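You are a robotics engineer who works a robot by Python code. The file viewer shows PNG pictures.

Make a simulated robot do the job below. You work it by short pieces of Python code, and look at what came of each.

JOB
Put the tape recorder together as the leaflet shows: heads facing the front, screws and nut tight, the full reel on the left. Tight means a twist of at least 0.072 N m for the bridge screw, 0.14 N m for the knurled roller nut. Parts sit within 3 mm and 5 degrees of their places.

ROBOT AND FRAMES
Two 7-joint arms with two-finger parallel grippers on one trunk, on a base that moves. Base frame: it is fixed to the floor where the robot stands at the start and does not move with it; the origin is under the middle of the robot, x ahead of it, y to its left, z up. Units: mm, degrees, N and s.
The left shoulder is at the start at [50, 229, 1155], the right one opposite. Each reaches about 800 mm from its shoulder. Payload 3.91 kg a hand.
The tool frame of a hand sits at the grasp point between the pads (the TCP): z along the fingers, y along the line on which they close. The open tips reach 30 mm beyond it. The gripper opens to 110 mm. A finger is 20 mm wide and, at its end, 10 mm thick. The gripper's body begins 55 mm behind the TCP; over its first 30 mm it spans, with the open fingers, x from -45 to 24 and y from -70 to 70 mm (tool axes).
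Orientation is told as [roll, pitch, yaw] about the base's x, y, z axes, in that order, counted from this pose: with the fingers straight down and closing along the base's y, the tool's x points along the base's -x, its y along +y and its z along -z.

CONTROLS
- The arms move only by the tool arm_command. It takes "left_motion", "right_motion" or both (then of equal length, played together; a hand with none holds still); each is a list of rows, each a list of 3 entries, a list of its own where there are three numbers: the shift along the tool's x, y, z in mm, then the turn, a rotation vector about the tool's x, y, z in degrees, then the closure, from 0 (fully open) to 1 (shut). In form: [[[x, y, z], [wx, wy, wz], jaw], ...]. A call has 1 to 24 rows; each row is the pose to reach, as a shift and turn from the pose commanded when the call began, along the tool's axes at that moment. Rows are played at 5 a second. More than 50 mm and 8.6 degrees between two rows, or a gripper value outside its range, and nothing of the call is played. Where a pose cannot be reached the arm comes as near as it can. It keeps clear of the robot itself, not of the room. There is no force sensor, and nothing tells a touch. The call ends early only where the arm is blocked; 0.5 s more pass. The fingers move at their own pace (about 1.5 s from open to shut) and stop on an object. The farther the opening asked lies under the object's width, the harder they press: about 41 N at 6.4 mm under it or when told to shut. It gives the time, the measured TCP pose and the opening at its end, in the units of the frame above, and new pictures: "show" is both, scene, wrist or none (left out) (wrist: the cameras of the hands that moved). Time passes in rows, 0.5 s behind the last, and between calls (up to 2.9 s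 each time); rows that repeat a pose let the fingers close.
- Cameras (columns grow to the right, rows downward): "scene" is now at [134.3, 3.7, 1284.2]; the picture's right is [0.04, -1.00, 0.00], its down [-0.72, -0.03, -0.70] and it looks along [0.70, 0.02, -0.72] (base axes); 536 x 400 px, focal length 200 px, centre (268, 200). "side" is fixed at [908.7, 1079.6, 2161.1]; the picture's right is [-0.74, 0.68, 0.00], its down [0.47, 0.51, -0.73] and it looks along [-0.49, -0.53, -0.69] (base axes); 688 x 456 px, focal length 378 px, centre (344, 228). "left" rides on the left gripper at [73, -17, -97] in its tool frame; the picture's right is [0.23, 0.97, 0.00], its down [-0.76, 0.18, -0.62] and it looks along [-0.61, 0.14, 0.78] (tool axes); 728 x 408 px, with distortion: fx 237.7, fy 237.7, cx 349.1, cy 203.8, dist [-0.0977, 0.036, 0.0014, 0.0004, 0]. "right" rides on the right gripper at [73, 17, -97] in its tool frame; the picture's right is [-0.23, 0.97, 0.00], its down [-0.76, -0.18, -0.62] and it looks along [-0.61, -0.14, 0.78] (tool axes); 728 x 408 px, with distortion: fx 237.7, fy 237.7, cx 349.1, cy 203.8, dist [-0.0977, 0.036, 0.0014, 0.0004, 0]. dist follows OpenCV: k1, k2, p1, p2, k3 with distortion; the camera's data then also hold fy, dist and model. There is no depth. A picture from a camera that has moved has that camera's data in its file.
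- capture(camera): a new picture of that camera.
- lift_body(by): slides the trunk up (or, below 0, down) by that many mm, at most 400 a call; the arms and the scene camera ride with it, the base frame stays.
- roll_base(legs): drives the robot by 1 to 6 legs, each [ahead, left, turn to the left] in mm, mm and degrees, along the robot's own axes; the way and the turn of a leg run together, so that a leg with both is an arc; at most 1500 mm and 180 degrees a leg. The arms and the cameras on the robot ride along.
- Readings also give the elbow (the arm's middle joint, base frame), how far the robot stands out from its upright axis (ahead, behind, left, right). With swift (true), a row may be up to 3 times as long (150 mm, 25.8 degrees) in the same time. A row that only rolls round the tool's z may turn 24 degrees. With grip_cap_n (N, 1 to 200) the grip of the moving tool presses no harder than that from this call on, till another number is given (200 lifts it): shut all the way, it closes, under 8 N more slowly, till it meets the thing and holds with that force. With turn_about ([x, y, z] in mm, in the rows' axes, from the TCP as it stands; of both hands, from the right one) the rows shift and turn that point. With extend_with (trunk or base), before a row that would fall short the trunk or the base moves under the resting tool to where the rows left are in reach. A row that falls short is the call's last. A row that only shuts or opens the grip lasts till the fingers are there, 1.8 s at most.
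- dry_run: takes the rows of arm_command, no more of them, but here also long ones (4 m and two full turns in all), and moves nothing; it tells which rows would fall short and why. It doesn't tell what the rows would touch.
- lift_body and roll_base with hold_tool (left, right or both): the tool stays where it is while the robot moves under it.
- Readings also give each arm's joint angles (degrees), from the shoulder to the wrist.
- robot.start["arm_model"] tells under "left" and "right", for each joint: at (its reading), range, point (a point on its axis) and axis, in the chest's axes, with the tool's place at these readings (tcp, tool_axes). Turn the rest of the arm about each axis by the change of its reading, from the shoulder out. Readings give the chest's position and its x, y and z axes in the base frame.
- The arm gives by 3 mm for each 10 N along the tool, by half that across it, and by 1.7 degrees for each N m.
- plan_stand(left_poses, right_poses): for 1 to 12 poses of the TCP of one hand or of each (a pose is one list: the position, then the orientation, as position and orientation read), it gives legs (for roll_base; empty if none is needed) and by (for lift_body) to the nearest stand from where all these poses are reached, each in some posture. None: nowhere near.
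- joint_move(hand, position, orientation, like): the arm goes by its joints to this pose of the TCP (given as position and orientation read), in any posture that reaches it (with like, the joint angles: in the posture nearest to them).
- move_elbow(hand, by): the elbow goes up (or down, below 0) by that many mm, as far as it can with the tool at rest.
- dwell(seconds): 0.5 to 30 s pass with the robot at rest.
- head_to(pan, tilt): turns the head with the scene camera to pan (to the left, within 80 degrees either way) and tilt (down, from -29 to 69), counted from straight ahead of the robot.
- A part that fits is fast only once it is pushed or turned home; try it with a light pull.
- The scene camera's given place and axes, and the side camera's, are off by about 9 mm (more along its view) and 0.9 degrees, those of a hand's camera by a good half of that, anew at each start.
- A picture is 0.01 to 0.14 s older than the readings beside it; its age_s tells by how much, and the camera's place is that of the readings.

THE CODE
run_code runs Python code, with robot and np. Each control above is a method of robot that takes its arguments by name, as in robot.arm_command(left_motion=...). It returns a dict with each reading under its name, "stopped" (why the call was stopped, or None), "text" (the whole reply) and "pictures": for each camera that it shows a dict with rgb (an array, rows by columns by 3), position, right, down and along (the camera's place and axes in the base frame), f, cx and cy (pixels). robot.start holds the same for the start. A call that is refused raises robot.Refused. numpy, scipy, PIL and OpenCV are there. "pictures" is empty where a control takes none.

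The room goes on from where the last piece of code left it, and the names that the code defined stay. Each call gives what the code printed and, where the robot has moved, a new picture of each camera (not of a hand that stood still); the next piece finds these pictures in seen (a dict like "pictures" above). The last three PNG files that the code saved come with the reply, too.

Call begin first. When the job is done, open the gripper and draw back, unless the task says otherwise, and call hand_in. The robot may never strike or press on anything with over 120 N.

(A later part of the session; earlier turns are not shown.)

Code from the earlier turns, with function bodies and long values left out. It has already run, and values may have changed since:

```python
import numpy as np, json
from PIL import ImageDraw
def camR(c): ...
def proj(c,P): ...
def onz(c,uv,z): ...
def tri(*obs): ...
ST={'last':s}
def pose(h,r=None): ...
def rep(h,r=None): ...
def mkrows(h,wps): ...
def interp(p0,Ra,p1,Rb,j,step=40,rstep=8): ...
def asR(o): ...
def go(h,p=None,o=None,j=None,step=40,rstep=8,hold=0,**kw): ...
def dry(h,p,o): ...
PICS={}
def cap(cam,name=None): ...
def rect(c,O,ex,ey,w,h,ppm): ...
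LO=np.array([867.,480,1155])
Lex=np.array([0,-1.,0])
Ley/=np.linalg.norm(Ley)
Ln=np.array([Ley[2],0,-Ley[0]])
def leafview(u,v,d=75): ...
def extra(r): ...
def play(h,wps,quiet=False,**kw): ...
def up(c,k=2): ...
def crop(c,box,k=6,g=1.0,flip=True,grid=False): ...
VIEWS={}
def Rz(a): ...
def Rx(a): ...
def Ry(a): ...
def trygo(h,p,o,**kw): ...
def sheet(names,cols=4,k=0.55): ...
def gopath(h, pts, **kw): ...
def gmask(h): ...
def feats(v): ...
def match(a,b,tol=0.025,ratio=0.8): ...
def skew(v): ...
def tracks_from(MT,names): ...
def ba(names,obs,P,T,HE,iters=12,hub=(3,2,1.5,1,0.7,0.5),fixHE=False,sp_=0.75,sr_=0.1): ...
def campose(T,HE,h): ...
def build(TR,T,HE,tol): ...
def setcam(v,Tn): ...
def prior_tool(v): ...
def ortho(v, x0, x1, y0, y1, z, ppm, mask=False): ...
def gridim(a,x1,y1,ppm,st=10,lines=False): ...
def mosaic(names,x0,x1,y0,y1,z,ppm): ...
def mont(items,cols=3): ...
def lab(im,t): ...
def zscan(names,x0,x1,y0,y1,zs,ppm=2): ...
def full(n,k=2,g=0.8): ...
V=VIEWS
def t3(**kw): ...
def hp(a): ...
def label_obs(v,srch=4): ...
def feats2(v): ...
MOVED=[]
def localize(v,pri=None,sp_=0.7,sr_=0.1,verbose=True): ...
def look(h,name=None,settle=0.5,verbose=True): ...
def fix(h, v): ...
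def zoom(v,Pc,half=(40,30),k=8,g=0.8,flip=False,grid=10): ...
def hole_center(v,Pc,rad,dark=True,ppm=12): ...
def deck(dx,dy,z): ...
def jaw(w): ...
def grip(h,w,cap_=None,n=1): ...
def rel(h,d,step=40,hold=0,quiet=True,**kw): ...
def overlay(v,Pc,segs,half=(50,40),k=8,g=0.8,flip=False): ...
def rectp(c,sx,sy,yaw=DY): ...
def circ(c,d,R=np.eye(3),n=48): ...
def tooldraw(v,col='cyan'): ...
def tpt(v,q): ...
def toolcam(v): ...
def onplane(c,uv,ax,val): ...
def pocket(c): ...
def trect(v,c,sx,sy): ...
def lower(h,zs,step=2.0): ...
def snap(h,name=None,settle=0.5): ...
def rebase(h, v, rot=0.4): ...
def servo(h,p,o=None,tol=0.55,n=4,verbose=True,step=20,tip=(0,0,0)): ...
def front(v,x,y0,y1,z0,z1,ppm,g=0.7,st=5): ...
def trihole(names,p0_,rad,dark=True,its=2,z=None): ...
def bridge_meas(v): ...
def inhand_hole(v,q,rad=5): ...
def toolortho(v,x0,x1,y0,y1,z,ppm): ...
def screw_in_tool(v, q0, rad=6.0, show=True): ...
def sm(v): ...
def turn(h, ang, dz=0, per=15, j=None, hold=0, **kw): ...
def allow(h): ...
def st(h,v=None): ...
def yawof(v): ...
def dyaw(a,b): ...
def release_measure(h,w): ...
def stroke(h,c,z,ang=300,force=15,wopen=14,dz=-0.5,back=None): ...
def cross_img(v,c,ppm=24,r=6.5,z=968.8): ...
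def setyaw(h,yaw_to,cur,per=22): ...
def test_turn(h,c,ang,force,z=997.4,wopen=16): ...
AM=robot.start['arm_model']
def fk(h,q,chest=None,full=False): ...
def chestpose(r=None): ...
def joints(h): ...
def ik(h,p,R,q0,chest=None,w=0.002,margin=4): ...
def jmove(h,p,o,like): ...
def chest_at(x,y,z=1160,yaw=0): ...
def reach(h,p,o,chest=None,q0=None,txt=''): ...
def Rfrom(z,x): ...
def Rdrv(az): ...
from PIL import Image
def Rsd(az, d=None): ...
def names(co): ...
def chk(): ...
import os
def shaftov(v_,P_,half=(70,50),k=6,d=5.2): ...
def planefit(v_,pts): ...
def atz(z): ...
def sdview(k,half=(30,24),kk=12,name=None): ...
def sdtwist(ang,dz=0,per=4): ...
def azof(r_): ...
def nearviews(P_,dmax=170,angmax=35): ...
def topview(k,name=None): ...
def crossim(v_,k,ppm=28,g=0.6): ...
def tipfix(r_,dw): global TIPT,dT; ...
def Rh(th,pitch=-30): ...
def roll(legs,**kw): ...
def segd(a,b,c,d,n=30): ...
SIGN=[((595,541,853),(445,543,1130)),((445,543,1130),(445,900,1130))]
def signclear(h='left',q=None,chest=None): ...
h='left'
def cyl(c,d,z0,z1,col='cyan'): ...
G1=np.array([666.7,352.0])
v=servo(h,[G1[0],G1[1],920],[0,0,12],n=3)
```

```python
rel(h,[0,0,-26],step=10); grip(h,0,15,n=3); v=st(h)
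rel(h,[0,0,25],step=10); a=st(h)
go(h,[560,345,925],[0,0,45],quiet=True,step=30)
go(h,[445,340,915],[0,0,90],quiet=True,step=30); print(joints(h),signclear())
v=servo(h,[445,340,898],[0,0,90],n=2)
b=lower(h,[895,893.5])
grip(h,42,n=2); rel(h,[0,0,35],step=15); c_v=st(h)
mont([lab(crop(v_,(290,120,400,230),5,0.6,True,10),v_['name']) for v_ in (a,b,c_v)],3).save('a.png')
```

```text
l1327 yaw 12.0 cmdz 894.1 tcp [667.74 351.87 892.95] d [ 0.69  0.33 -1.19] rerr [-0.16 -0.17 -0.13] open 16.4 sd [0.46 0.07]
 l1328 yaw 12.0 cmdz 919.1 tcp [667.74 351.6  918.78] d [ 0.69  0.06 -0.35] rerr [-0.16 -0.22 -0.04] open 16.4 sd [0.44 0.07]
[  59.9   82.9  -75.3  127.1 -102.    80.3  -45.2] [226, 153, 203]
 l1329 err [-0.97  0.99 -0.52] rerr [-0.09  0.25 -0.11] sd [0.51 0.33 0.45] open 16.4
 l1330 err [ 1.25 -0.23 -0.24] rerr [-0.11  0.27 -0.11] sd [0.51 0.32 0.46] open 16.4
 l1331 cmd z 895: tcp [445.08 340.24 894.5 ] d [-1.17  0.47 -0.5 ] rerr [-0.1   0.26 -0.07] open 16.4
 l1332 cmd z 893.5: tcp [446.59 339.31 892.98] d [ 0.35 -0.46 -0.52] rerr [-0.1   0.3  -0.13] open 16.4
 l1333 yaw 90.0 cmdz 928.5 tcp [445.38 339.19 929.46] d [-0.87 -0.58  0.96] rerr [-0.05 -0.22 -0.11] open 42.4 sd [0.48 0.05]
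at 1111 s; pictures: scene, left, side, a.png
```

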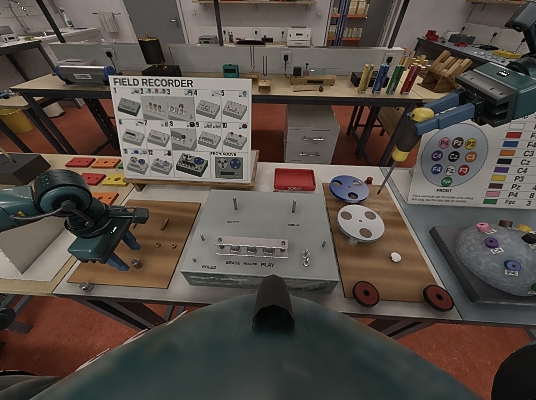

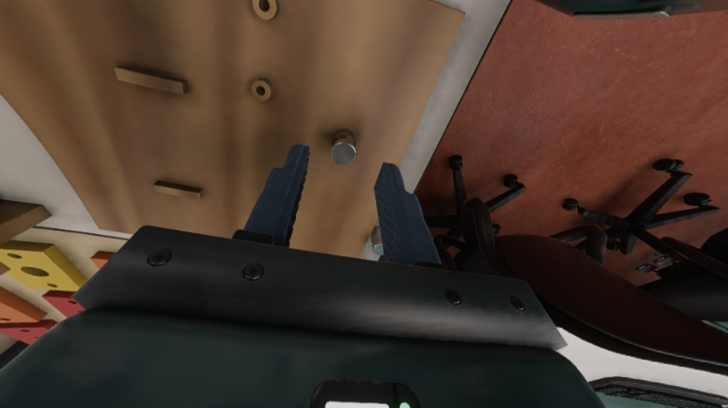

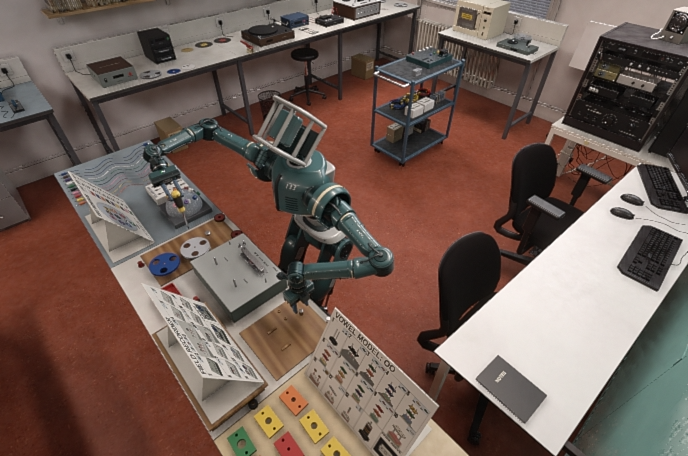

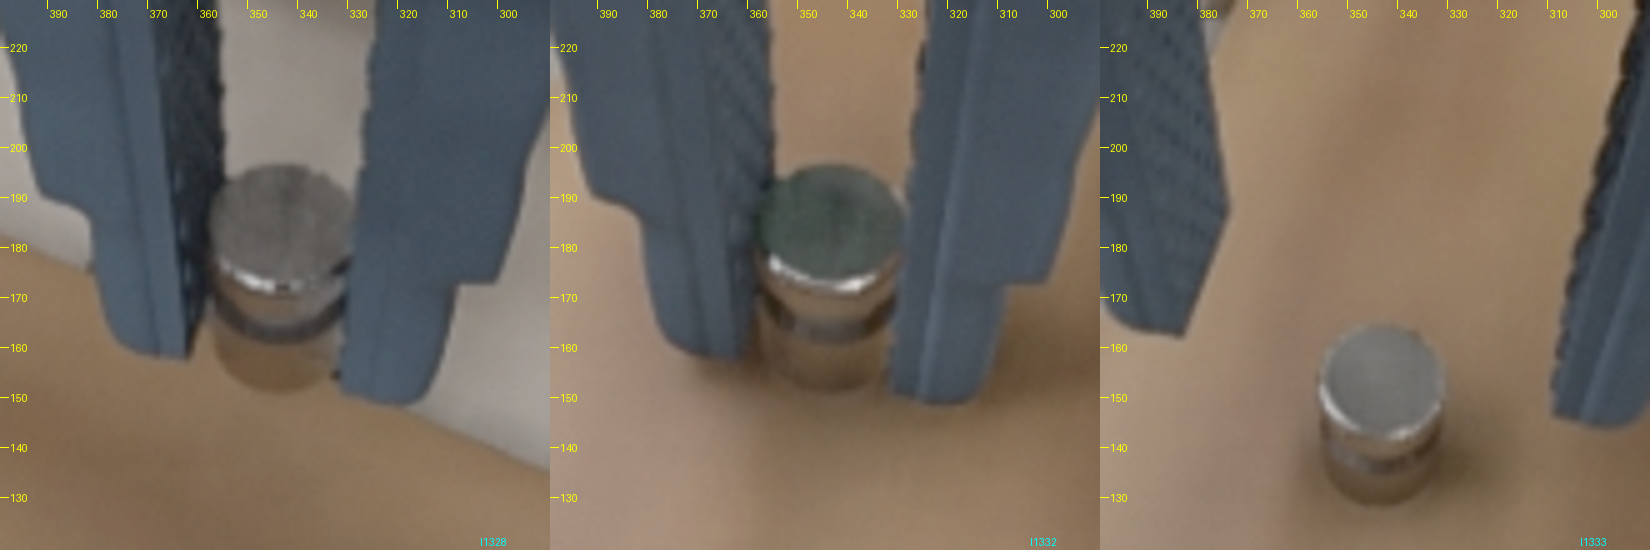

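```python
MOVED.append((np.array([650,335,850]),np.array([685,370,890])))
rel(h,[0,0,40]); go(h,[560,330,970],[0,-20,25],j=0,quiet=True)
go(h,[655,320,920],[0,-45,-5],quiet=True,step=30); go(h,[660,320,898],[0,-45,-5],quiet=True,step=15); print(joints(h),signclear())
a=look(h,'w5')
go(h,[660,385,898],[0,-45,-20],quiet=True,step=20); print(joints(h),signclear())
b=look(h,'w6')
mont([lab(crop(V[n],(130,90,490,210),4,0.45,True,10),n) for n in ('w5','w6')],1).save('a.png')
```

```text
[  59.8   66.5  -81.   105.8 -144.1   42.5 -123.9] [157, 128, 211]
w5: 7 feats (2 ok), 0 labels []; tcp [659.19 319.55 898.2 ] o [ -0.32 -44.99  -4.94] d=[-0.23 -0.75 -0.04 -0.08  0.01 -0.14] sd=[0.45 0.48 0.43] vs cmd [-0.81 -0.45  0.2 ]
[  72.2   73.4  -96.1   94.8 -103.5   22.3 -172. ] [176, 85, 116]
w6: 2 feats (2 ok), 0 labels []; tcp [660.83 384.1  898.98] o [ -0.11 -45.31 -19.83] d=[-0.42 -0.25  0.05 -0.   -0.01 -0.05] sd=[0.53 0.64 0.5 ] vs cmd [ 0.83 -0.9   0.98]
at 1119 s; pictures: scene, left, side, a.png
```

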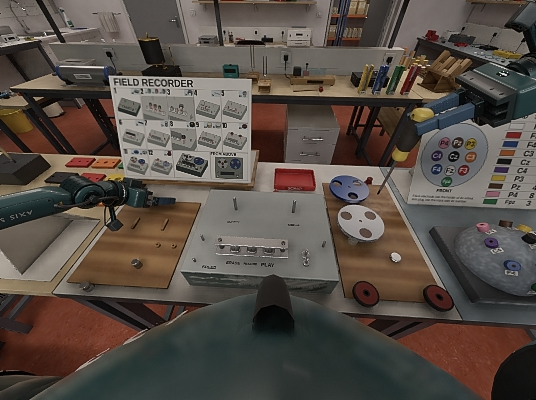

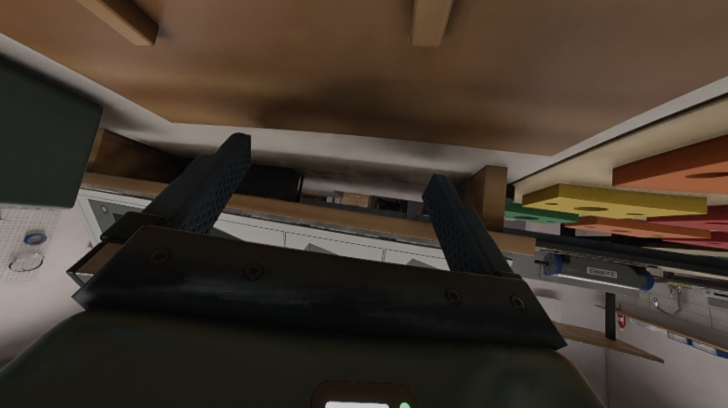

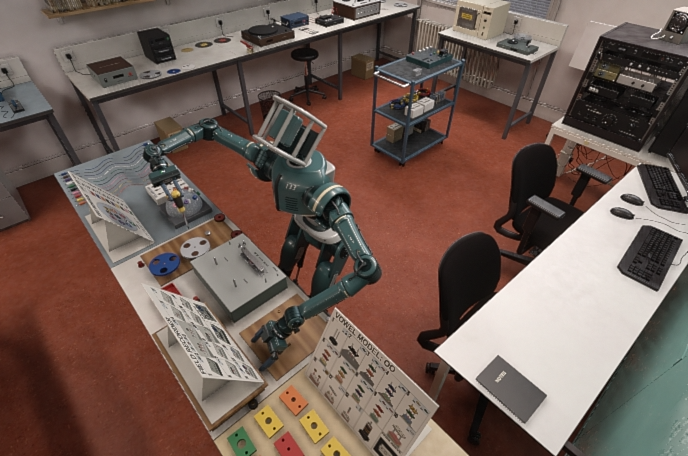

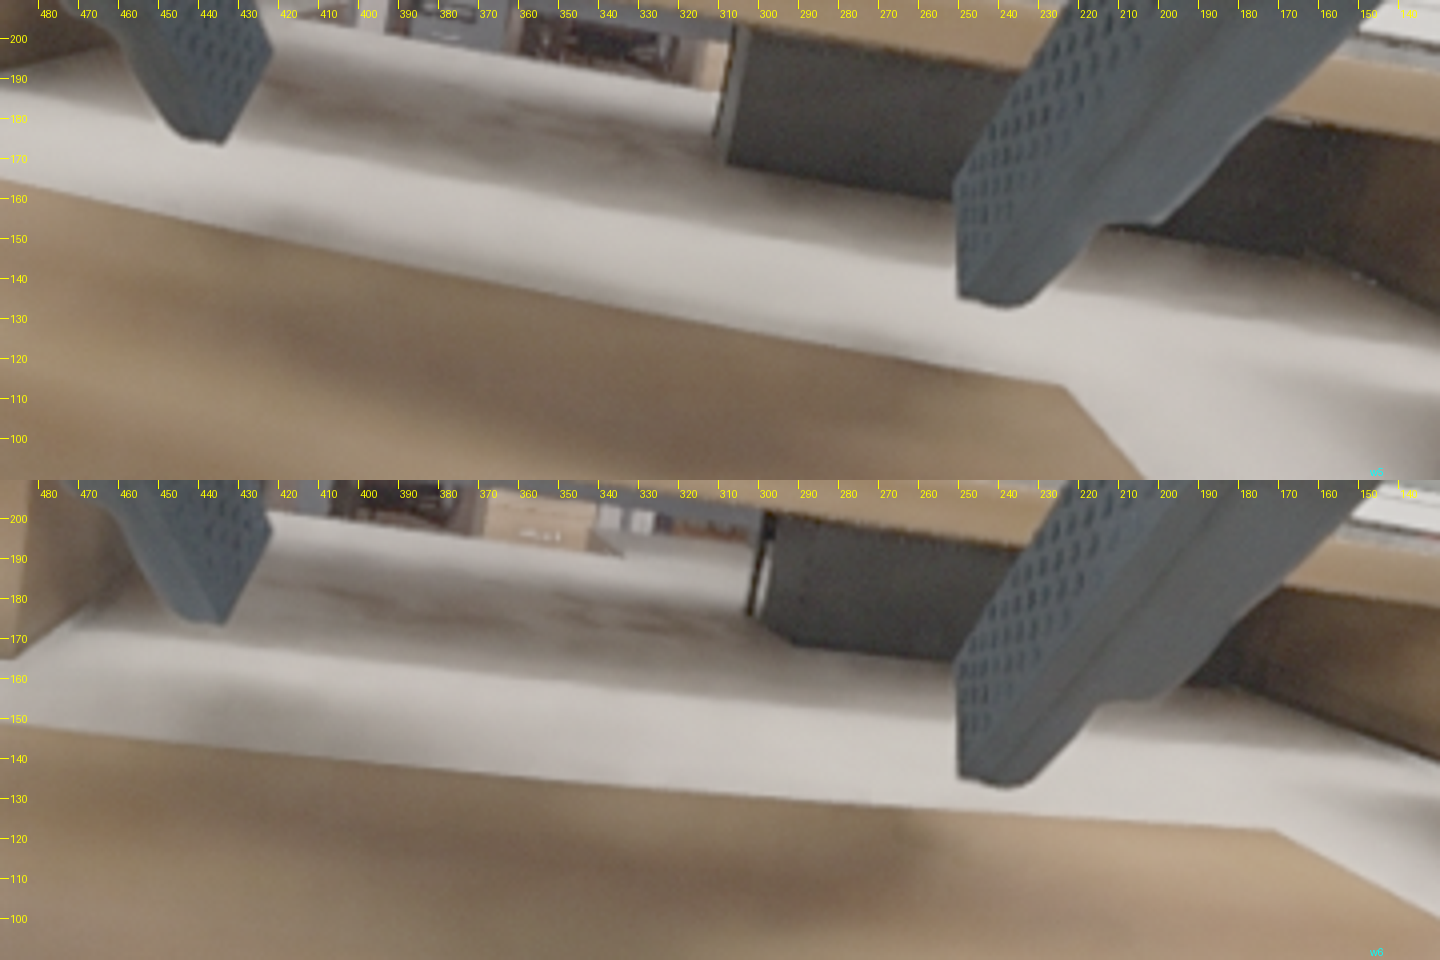

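```python
ZT=852.3
for n,pts in (('w6',[(291,168.2),(299,173),(302.5,175.7),(180,157)]),('w5',[(308,168.5),(311,175),(160,144.5)])):
    print(n,V[n]['position'],[onz(V[n],u,ZT) for u in pts])
print(t3(w6=(291,168.2),w5=(308,168.5)),t3(w6=(302.5,175.7),w5=(311,175)))
mont([lab(crop(V['w6'],(275,160,320,210),14,0.4,True,5),'w6'),lab(crop(V['w5'],(285,160,330,210),14,0.4,True,5),'w5')],2).save('a.png')
print([n for n in VIEWS if n.startswith(('lf','leaf','f'))][:30])
```

```text
w6 [544.26 411.3  914.76] [array([801.2 , 283.17, 852.3 ]), array([822.27, 284.97, 852.3 ]), array([836.18, 284.36, 852.3 ]), array([803.37, 110.1 , 852.3 ])]
w5 [539.63 316.21 914.68] [array([800.35, 280.38, 852.3 ]), array([831.75, 281.26, 852.3 ]), array([804.87, 106.63, 852.3 ])]
(array([809.23, 279.16, 850.26]), array([0.08, 0.08])) (array([847.53, 279.38, 849.4 ]), array([0.46, 0.46]))
[]
at 1119 s; pictures: a.png
```

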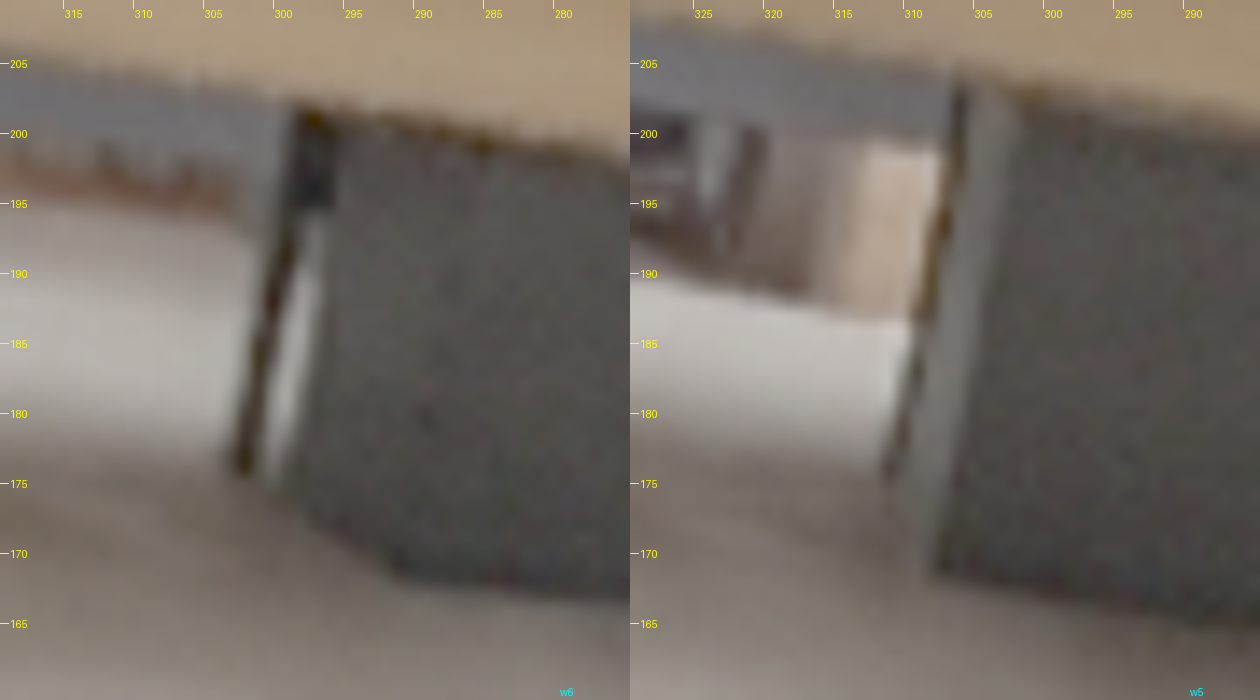

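```python
import re
print([n for n in VIEWS if not re.match(r'^[lr]\d{3,4}$',n)])
print(LO,Lex,Ley,Ln)
print(sorted(os.listdir('.'))[:100])
```

```text
['cl0', 'cl1', 'cl2', 'cl3', 'cl4', 'cl5', 'cl6', 'cl7', 'cl8', 'cl9', 'cl10', 'cl11', 'cl12', 'cl13', 'cl14', 'cl15', 'cl16', 'dl0', 'dl1', 'dl2', 'dl3', 'dl4', 'dl5', 'dl6', 'dl7', 'dl8', 'dl9', 'dl10', 'dl11', 'dl12', 'dl13', 'dl14', 'cr0', 'cr1', 'cr2', 'cr3', 'cr4', 'cr5', 'cr6', 'cr7', 'cr8', 'cr9', 'cr10', 'cr11', 'dr0', 'dr1', 'dr2', 'dr3', 'dr4', 'dr5', 'dr6', 'dr7', 'dr8', 'dr9', 'dr10', 'dr11', 'dr12', 'dr13', 'p0', 'p1', 'p2', 'p3', 'p4', 'p5', 'h0', 'h1', 'h2', 'h3', 'h4', 'l69', 'l70', 'l71', 'l72', 'g1', 'g2', 'l75', 'l76', 'l77', 'l78', 'l79', 'l80', 'l81', 'l82', 'l83', 'l84', 'l85', 'l86', 'l87', 'l88', 'l89', 'l90', 'l91', 'l92', 'l93', 'l94', 'l95', 'l96', 'l97', 'l98', 'l99', 'sh_back', 'heads', 'sf1', 'sf2', 'sf3', 'sf4', 'b1', 'b2', 'b3', 'b4', 'b5', 'b6', 'k0', 'k1', 'k2', 'k3', 'u3', 'sd0', 'sd1', 'sd2', 'sd3', 'leg1', 'leg2', 'leg3', 't0', 't1', 't1r', 't2', 't2r', 't3_', 't3r', 't4', 'cL0', 'cR0', 'cR1', 'cR2', 'cL1', 'cL2', 'w1', 'w2', 'w3', 'w4', 'w5', 'w6']
[ 867.  480. 1155.] [ 0. -1.  0.] [-0.51  0.   -0.86] [-0.86  0.    0.51]
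['.link', '.mark', '.new', '.shown', 'a.png', 'b.png', 'c.png', 'now.json', 'pics', 'printed.txt', 'scene.png', 'side.png']
at 1119 s; pictures: none, as the robot has not moved
```

```python
print(list(PICS.keys()))
cands={**{k:v_ for k,v_ in PICS.items()},**{k:v_ for k,v_ in VIEWS.items()}}
def bestleaf(u,w):
    P_=LO+Lex*u+Ley*w; out=[]
    for n,v_ in cands.items():
        if 'rgb' not in v_ or v_['rgb'].shape[1]!=728: continue
        uv=proj(v_,P_); q=camR(v_)@(P_-np.array(v_['position']))
        if q[2]>20 and 60<uv[0]<668 and 40<uv[1]<190: out.append((np.linalg.norm(q),n))
    return sorted(out)[:4]
for u,w in ((40,150),(130,150),(210,150),(290,150),(370,150),(40,240),(130,240),(230,240),(350,240)): print(u,w,bestleaf(u,w))
```

```text
['leaf0', 'l1', 'l2', 'l3', 'l4', 'l5', 'l6', 's2', 's3', 'r1', 'r2', 'u1', 'u2']
40 150 [(np.float64(203.60417989155178), 'l6'), (np.float64(266.09618052317455), 'l5'), (np.float64(271.9085135835233), 'l2'), (np.float64(354.75852613715625), 'cl4')]
130 150 [(np.float64(194.65523899785322), 'l6'), (np.float64(213.43190316590886), 'l5'), (np.float64(312.1254854440549), 'cl4'), (np.float64(317.80928101277755), 'cl8')]
210 150 [(np.float64(191.5859527445107), 'l5'), (np.float64(219.8241617050122), 'l6'), (np.float64(237.284472374863), 'l4'), (np.float64(286.0971398656382), 'cl7')]
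290 150 [(np.float64(201.63624993790648), 'l5'), (np.float64(201.67280637264193), 'l4'), (np.float64(267.4970318887881), 'l6'), (np.float64(268.1765965870798), 'cl10')]
370 150 [(np.float64(194.5248591574278), 'l4'), (np.float64(239.6021228808749), 'l5'), (np.float64(279.70076632040974), 'cl11'), (np.float64(284.0751912340144), 'cr11')]
40 240 [(np.float64(265.3360617451668), 'l5'), (np.float64(270.46048335679257), 'u3'), (np.float64(369.41162829826857), 'u1'), (np.float64(375.13448939247803), 'cl0')]
130 240 [(np.float64(212.483471504103), 'l5'), (np.float64(239.02712861511992), 'u3'), (np.float64(256.37783864101704), 'dl13'), (np.float64(290.30821436595164), 'l4')]
230 240 [(np.float64(225.25287862388652), 'l4'), (np.float64(241.535979719124), 'u3'), (np.float64(306.1751231195492), 'cl10'), (np.float64(307.6469043583448), 'cl7')]
350 240 [(np.float64(291.3901210897769), 'cr10'), (np.float64(293.57524255417496), 'u3'), (np.float64(297.75512099949066), 'cr6'), (np.float64(300.741713581668), 'cl9')]
at 1119 s; pictures: none, as the robot has not moved
```

```python
def leaf(n,u0,w0,W,H,ppm):
    a=rect(cands[n],LO+Lex*u0+Ley*w0,Lex,Ley,W,H,ppm); return lab(Image.fromarray(a),n)
mont([leaf('l6',-15,110,170,100,5.5),leaf('l5',145,110,170,100,5.5),leaf('l4',240,110,170,100,5.5),leaf('u3',150,185,170,100,5.5)],2).save('a.png')
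```

```text
at 1119 s; pictures: a.png
```

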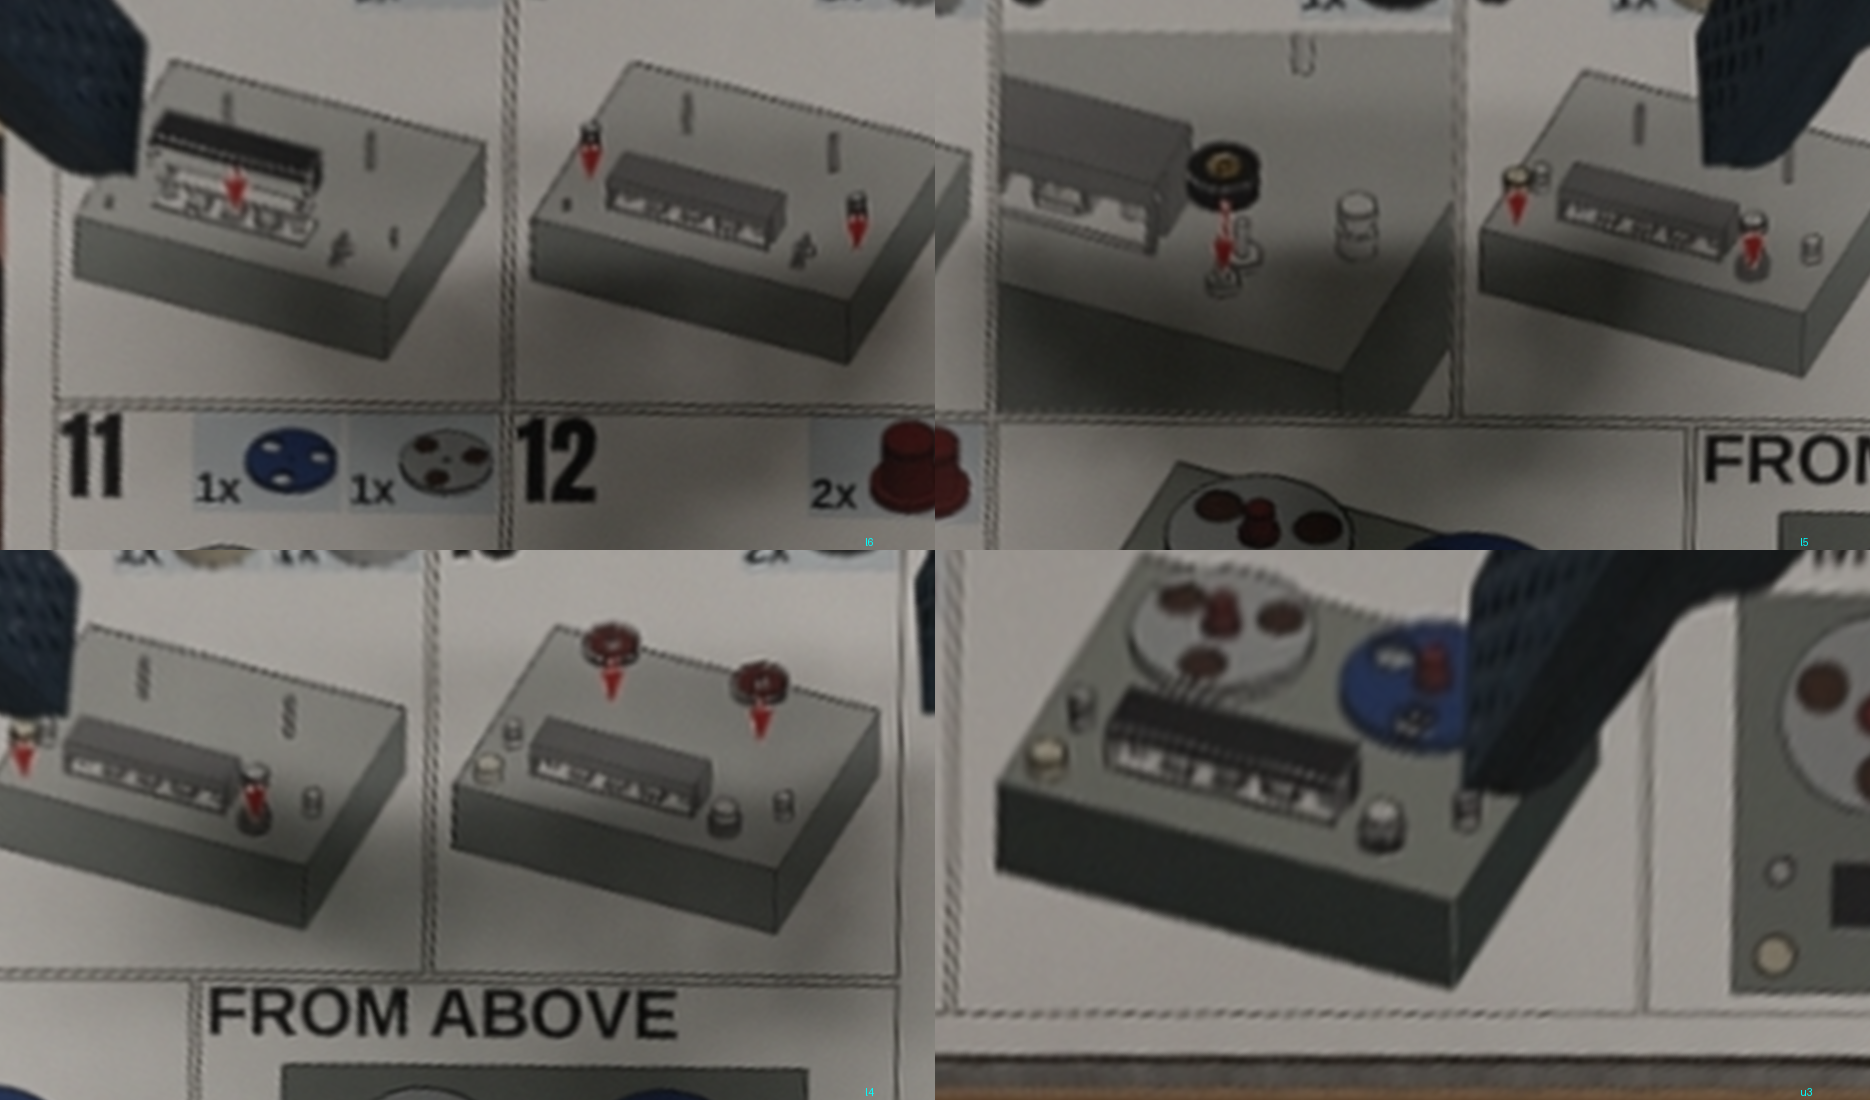

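```python
ims=[]
for n in ('w1','w4','w5','w6'):
    ims.append(front(n,713,280,380,880,925,7))
mont(ims,2).save('a.png')
def pushsim(path,mu=0.6,c0=(825.5,194.5,0.7),L=172,W=44,off=-5,cc=55,legy=100,draw=None):
    # quasi-static push; state = centre of friction + angle; path = list of (x0,y0,theta)
    s=np.array([c0[0],c0[1],np.radians(c0[2])]); hist=[]; anchors={}
    K=1.0
    def corners(s):
        R=Rz(np.degrees(s[2]))[:2,:2]; return s[:2]+np.array([[W/2,L/2],[-W/2,L/2],[-W/2,-L/2],[W/2,-L/2]])@R.T,R
    P=[np.array(path[0],float)]
    for a,b in zip(path[:-1],path[1:]):
        a=np.array(a,float);b=np.array(b,float); n=int(max(np.abs(b-a)*[1,1,3.3])/0.1)+1; P+=list(np.linspace(a,b,n+1)[1:])
    ft={}; prev=None
    for i,(x0,y0,th) in enumerate(P):
        d=np.array([np.cos(np.radians(th)),-np.sin(np.radians(th))]); nn=np.array([d[1],-d[0]]); o=np.array([x0,y0]); tip=o+189*d
        for it in range(3):
            C,R=corners(s); cf=s[:2]+R@np.array([off,0]); cons=[]
            for k in (0,3):
                q=C[k]-o; al=q@d; la=q@nn; rad=3 if al>91 else 13
                if 0<al<189 and -3<la<rad: cons.append((('s',k),C[k],nn,rad-la,al))
            lt=R.T@(tip-s[:2])
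            if abs(lt[0])<W/2+1.5 and abs(lt[1])<L/2+1.5 and not cons:
                px,py=W/2+1.5-abs(lt[0]),L/2+1.5-abs(lt[1])
                if py<px: cons.append((('t',1),tip,-R[:,1]*np.sign(lt[1]),py,189))
                else: cons.append((('t',0),tip,-R[:,0]*np.sign(lt[0]),px,189))
            for k in range(4):
                if C[k,1]<legy and 720<C[k,0]<885: cons.append((('l',k),C[k],np.array([0,1.]),legy-C[k,1],None))
            for key,pc,n_,pen,al in cons:
                r=pc-cf; rp=np.array([-r[1],r[0]]); M=np.eye(2)+np.outer(rp,rp)/cc**2; t_=np.array([-n_[1],n_[0]])
                vp=np.zeros(2)
                if al is not None and prev is not None and it==0: vp=(o+al*d)-(prev[0]+al*prev[1])
                f=np.linalg.solve(M,pen*n_+(vp@t_)*t_); fn,ftt=f@n_,f@t_
                if fn<=0 or abs(ftt)>mu*fn:
                    e=n_+mu*np.sign(ftt)*t_; den=n_@M@e
                    if den<=1e-3: e=n_; den=n_@M@e
                    f=e*pen/den
                w=(rp@f)/cc**2; rc=s[:2]-cf; s[:2]+=f+w*np.array([-rc[1],rc[0]]); s[2]+=w
        prev=(o,d)
        if i%250==0 or i==len(P)-1: hist.append((corners(s)[0],o.copy(),tip.copy(),np.degrees(s[2])))
    return hist
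def drawsim(hist,k=1.5,txt=''):
    im=Image.new('RGB',(int(380*k),int(380*k)),'white'); d=ImageDraw.Draw(im); f=lambda p:((440-p[1])*k,(930-p[0])*k)
    for a,b in (((713,63),(713,508)),((720,100),(885,100)),((661,190),(550,192)),((661,190),(661,60)),((675,243),(550,243)),((675,243),(675,440))): d.line([f(a),f(b)],fill='black')
    for j,(C,o,tip,ph) in enumerate(hist):
        col=(int(255*j/max(1,len(hist)-1)),80,255-int(255*j/max(1,len(hist)-1))); d.polygon([f(p) for p in C],outline=col); d.line([f(o),f(tip)],fill=col)
    d.text((5,5),txt+' phi %.0f'%hist[-1][3],fill='black'); return im
pathA=[(690,358,22),(685,349,22),(640,350,30),(595,345,40),(560,320,42)]
pathB=[(690,358,22),(685,349,22),(655,375,35),(610,385,48),(570,350,48)]
mont([drawsim(pushsim(p_,mu),txt=f'{nm} mu {mu}') for nm,p_ in (('A',pathA),('B',pathB)) for mu in (0.25,0.5,0.9)],3).save('b.png')
```

```text
at 1119 s; pictures: a.png, b.png
```

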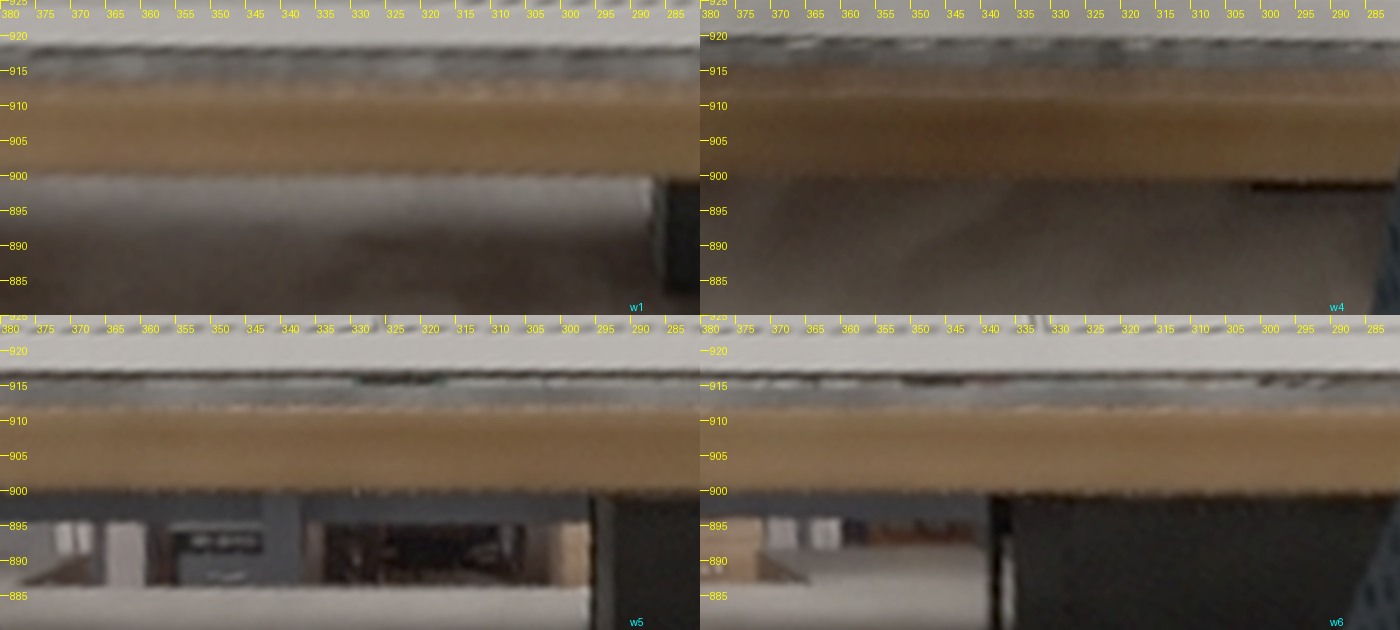

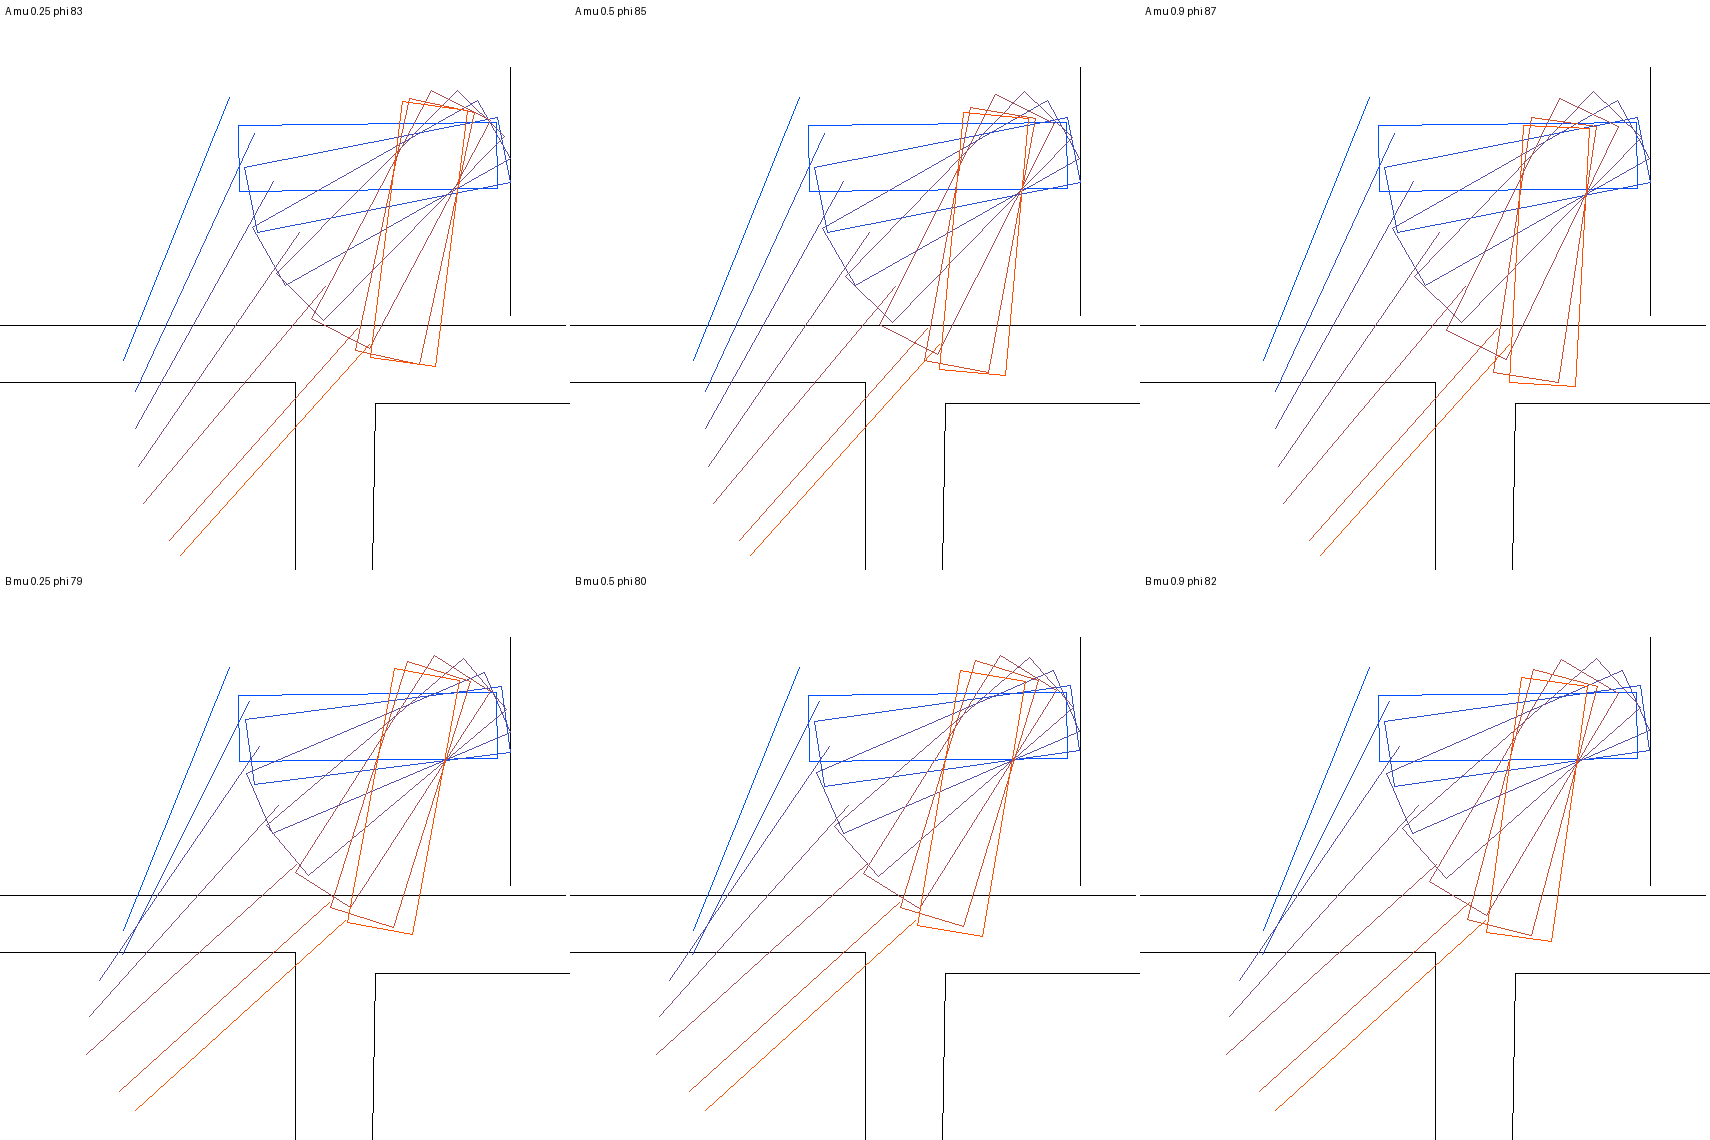

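```python
go(h,[640,350,925],[0,-40,-5],quiet=True,step=20); go(h,[560,330,990],[0,-20,25],quiet=True); go(h,[480,330,1080],[0,0,60],quiet=True); print(joints(h),signclear())
r=robot.head_to(pan=80,tilt=35); ST['last']=r; PICS['hl']=r['pictures']['scene']; PICS['sd']=cap('side')
a=Image.fromarray(PICS['hl']['rgb']).resize((1072,800),Image.LANCZOS); a.save('a.png')
r=robot.head_to(pan=2,tilt=46); ST['last']=r
keys=[([530,362,905],22,-28.5),([690,362,894.5],22,-28.5),([640,350,898],30,-27.5),([595,345,901],40,-26.5),([555,315,901],42,-26.5)]
lo_,hi_=np.array(AM['right']['range']).T
for bx,by,ps,cz in ((130,100,25,1150),(130,100,35,1150),(130,150,25,1150),(130,150,35,1150),(130,60,40,1150),(130,130,35,1100),(130,130,35,1190)):
    q=np.array([100,10,-105,70,-105,85,-70.]); print('base',bx,by,ps,cz)
    for p_,th,pt in keys:
        q,e=ik('right',np.array(p_,float),Rh(th,pt),q,chest_at(bx,by,cz,ps),w=0.01); pts=fk('right',q,chest_at(bx,by,cz,ps),True)[2]
        print('  ',p_,th,np.round(q),round(e,1),'elbow',np.round(pts[3]))
```

```text
[ 90.6  75.8 -73.3 121.  -81.  104.7 -73.7] [192, 164, 216]
base 130 100 25 1150
   [530, 362, 905] 22 [  92.  -12. -107.   71. -104.   92.  -49.] 0.0 elbow [ 510.  114. 1153.]
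   [690, 362, 894.5] 22 [  87.  -14. -109.   35. -106.   81.  -79.] 0.0 elbow [ 502.  121. 1126.]
   [640, 350, 898] 30 [  89.  -10. -108.   51. -104.   88.  -62.] 0.0 elbow [ 516.  106. 1138.]
   [595, 345, 901] 40 [  89.  -10. -107.   57. -101.   94.  -47.] 0.0 elbow [ 515.  108. 1141.]
   [555, 315, 901] 42 [  91.   -5. -106.   73. -100.   97.  -35.] 0.0 elbow [ 532.   84. 1147.]
base 130 100 35 1150
   [530, 362, 905] 22 [  93.    1. -108.   83. -103.   94.  -40.] 0.0 elbow [ 550.  128. 1161.]
   [690, 362, 894.5] 22 [  90.    5. -111.   57. -106.   83.  -67.] 0.0 elbow [ 563.  111. 1145.]
   [640, 350, 898] 30 [  92.    6. -110.   67. -103.   89.  -52.] 0.0 elbow [ 566.  106. 1152.]
   [595, 345, 901] 40 [  92.    5. -108.   72.  -99.   95.  -38.] 0.0 elbow [ 562.  112. 1152.]
   [555, 315, 901] 42 [  92.    9. -107.   85.  -98.   97.  -27.] 0.0 elbow [ 572.   95. 1157.]
base 130 150 25 1150
   [530, 362, 905] 22 [  93.   -3. -108.   86. -105.   93.  -43.] 0.0 elbow [ 538.  124. 1162.]
   [690, 362, 894.5] 22 [  90.   -0. -110.   58. -107.   82.  -70.] 0.0 elbow [ 544.  114. 1144.]
   [640, 350, 898] 30 [  92.    1. -109.   69. -105.   88.  -55.] 0.0 elbow [ 548.  106. 1152.]
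   [595, 345, 901] 40 [  92.    0. -107.   74. -101.   94.  -41.] 0.0 elbow [ 546.  111. 1153.]
   [555, 315, 901] 42 [  92.    4. -107.   87. -100.   96.  -30.] 0.0 elbow [ 555.   91. 1157.]
base 130 150 35 1150
   [530, 362, 905] 22 [  95.    9. -109.   96. -104.   94.  -35.] 0.0 elbow [ 574.  141. 1168.]
   [690, 362, 894.5] 22 [  93.   16. -112.   73. -107.   83.  -61.] 0.0 elbow [ 588.  112. 1158.]
   [640, 350, 898] 30 [  94.   16. -111.   82. -104.   89.  -47.] 0.0 elbow [ 589.  110. 1163.]
   [595, 345, 901] 40 [  94.   14. -109.   86. -100.   94.  -33.] 0.0 elbow [ 585.  118. 1162.]
   [555, 315, 901] 42 [  94.   17. -109.   97.  -99.   96.  -23.] 0.0 elbow [ 591.  104. 1165.]
base 130 60 40 1150
   [530, 362, 905] 22 [  92.    1. -108.   77. -103.   94.  -42.] 0.0 elbow [ 545.  125. 1157.]
   [690, 362, 894.5] 22 [  89.    5. -110.   51. -105.   83.  -68.] 0.0 elbow [ 559.  110. 1140.]
   [640, 350, 898] 30 [  91.    6. -109.   62. -102.   90.  -53.] 0.0 elbow [ 563.  105. 1148.]
   [595, 345, 901] 40 [  91.    5. -108.   66.  -99.   95.  -39.] 0.0 elbow [ 558.  110. 1149.]
   [555, 315, 901] 42 [  92.    9. -107.   80.  -97.   97.  -27.] 0.0 elbow [ 571.   94. 1153.]
base 130 130 35 1100
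   [530, 362, 905] 22 [ 100.    7. -106.   93.  -99.   97.  -39.] 0.0 elbow [ 565.  130. 1147.]
   [690, 362, 894.5] 22 [  97.   13. -110.   70. -103.   87.  -65.] 0.0 elbow [ 581.  105. 1132.]
   [640, 350, 898] 30 [  98.   13. -109.   78. -100.   93.  -50.] 0.0 elbow [ 581.  102. 1138.]
   [595, 345, 901] 40 [  98.   12. -107.   82.  -95.   98.  -36.] 0.0 elbow [ 577.  110. 1139.]
   [555, 315, 901] 42 [  99.   15. -106.   94.  -93.   99.  -25.] 0.0 elbow [ 584.   95. 1143.]
base 130 130 35 1190
   [530, 362, 905] 22 [  89.    5. -111.   89. -108.   92.  -36.] 0.0 elbow [ 562.  141. 1180.]
   [690, 362, 894.5] 22 [  88.   10. -113.   64. -109.   80.  -63.] 0.0 elbow [ 576.  117. 1170.]
   [640, 350, 898] 30 [  89.   11. -112.   74. -107.   86.  -48.] 0.0 elbow [ 578.  114. 1175.]
   [595, 345, 901] 40 [  88.   10. -110.   78. -103.   92.  -34.] 0.0 elbow [ 574.  120. 1173.]
   [555, 315, 901] 42 [  89.   13. -110.   90. -103.   94.  -24.] 0.0 elbow [ 582.  105. 1176.]
at 1128 s; pictures: scene, left, side, a.png
```

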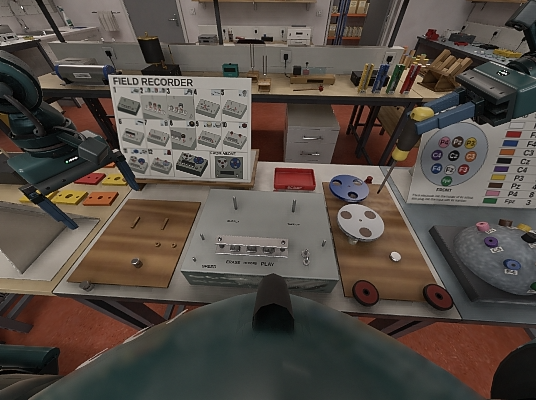

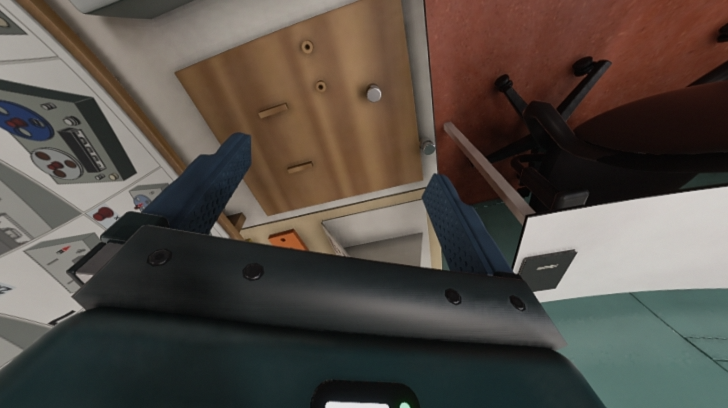

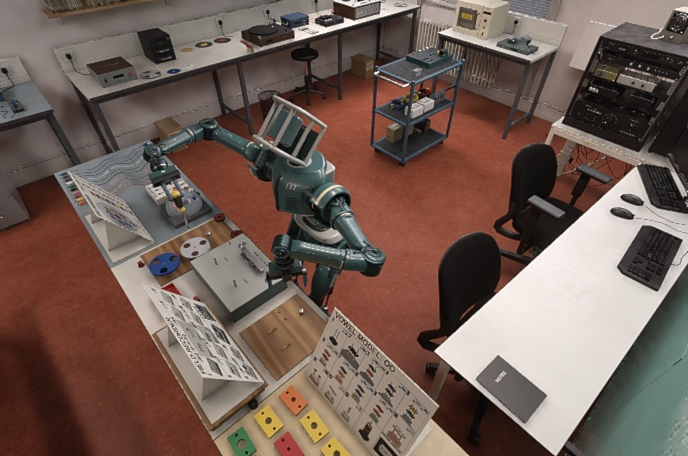

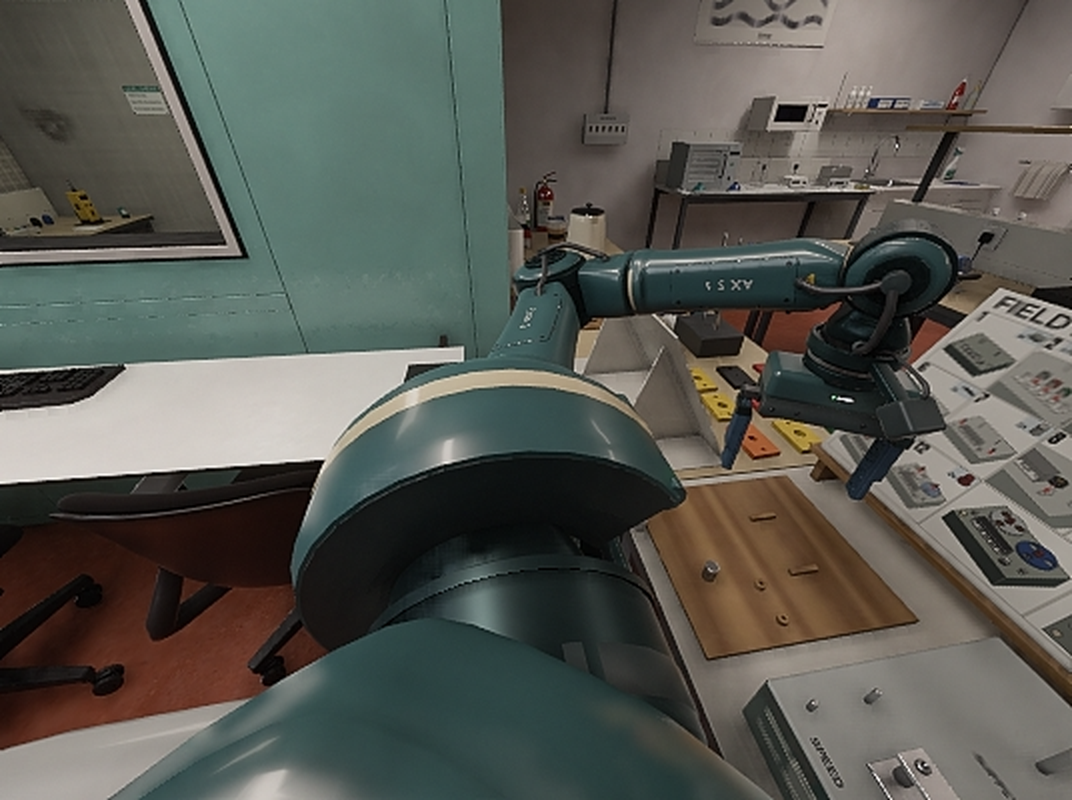

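```python
v=V['l1323']
print('casters',[np.round(onz(v,u,30)) for u in ((503,86),(583,70))],[np.round(onz(PICS['hl'],u,30)) for u in ((53,340),(135,335),(44,297))])
print('chair top',tri((PICS['hl'],(100,248)),(PICS['sd'],(470,234))), [np.round(onz(PICS['sd'],(470,234),z)) for z in (900,1000,1100)],[np.round(onz(PICS['hl'],(100,248),z)) for z in (900,1000,1100)])
print('desk leg',onz(v,(447,128),0))
```

```text
casters [array([-166.,  683.,   30.]), array([-511.,  712.,   30.])] [array([-953.,  797.,   30.]), array([-503.,  743.,   30.]), array([-1188.,  1094.,    30.])]
chair top (array([-266.82,  573.3 ,  949.49]), [60.07263669667374, 60.072636696673854]) [array([-405.,  537.,  900.]), array([-301.,  580., 1000.]), array([-197.,  623., 1100.])] [array([-231.,  577.,  900.]), array([-139.,  471., 1000.]), array([ -46.,  365., 1100.])]
desk leg [ 91.63 834.34   0.  ]
at 1128 s; pictures: none, as the robot has not moved
```

```python
go('left',[405,300,1100],[0,0,70],j=jaw(30),quiet=True); print(joints('left'),ST['last']['left_elbow'])
go('right',[570,-250,1200],None,quiet=True)
go('right',None,Rh(30,-28.5),rstep=6,quiet=True); print(joints('right'))
go('right',[540,-130,1100],Rh(57,-28.5),quiet=True); print(joints('right'),ST['last']['right_elbow'])
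roll([[0,100,0],[10,0,35]])
```

```text
[ 93.8  80.3 -68.4 135.5 -70.9 107.1 -51.8] [239.5, 529.7, 1197.5]
[ 145.8   46.5 -122.4  113.   -81.2   85.7  -93.7]
[ 133.8   19.1 -122.2  112.   -75.6   84.6  -44.7] [390.5, -314.9, 1384.2]
None ['robot x, y, heading: [124.5, 102.4, 35.3]', 'stands out: [465.0, 295.0, 595.0, 381.0]', 'chest position: [128.9, 103.3, 1184.5]'] []
left t=1139.4 p=[ 187.8  513.3 1101.1] o=[  0.1   0.2 105.4] open=29.4 err=[0. 0. 0.] rerr=[0. 0. 0.] stop=None
   [ 93.6  80.3 -68.2 135.2 -70.8 107.  -52. ] [-79.6, 607.3, 1195.9]
right t=1139.4 p=[ 548.4  240.1 1100.8] o=[ -0.2 -28.5 -21.4] open=31.6 err=[0. 0. 0.] rerr=[0. 0. 0.] stop=None
   [ 133.7   19.2 -122.1  112.   -75.6   84.6  -44.9] [534.1, 5.7, 1381.4]
at 1139 s; pictures: scene, right, left, side
```

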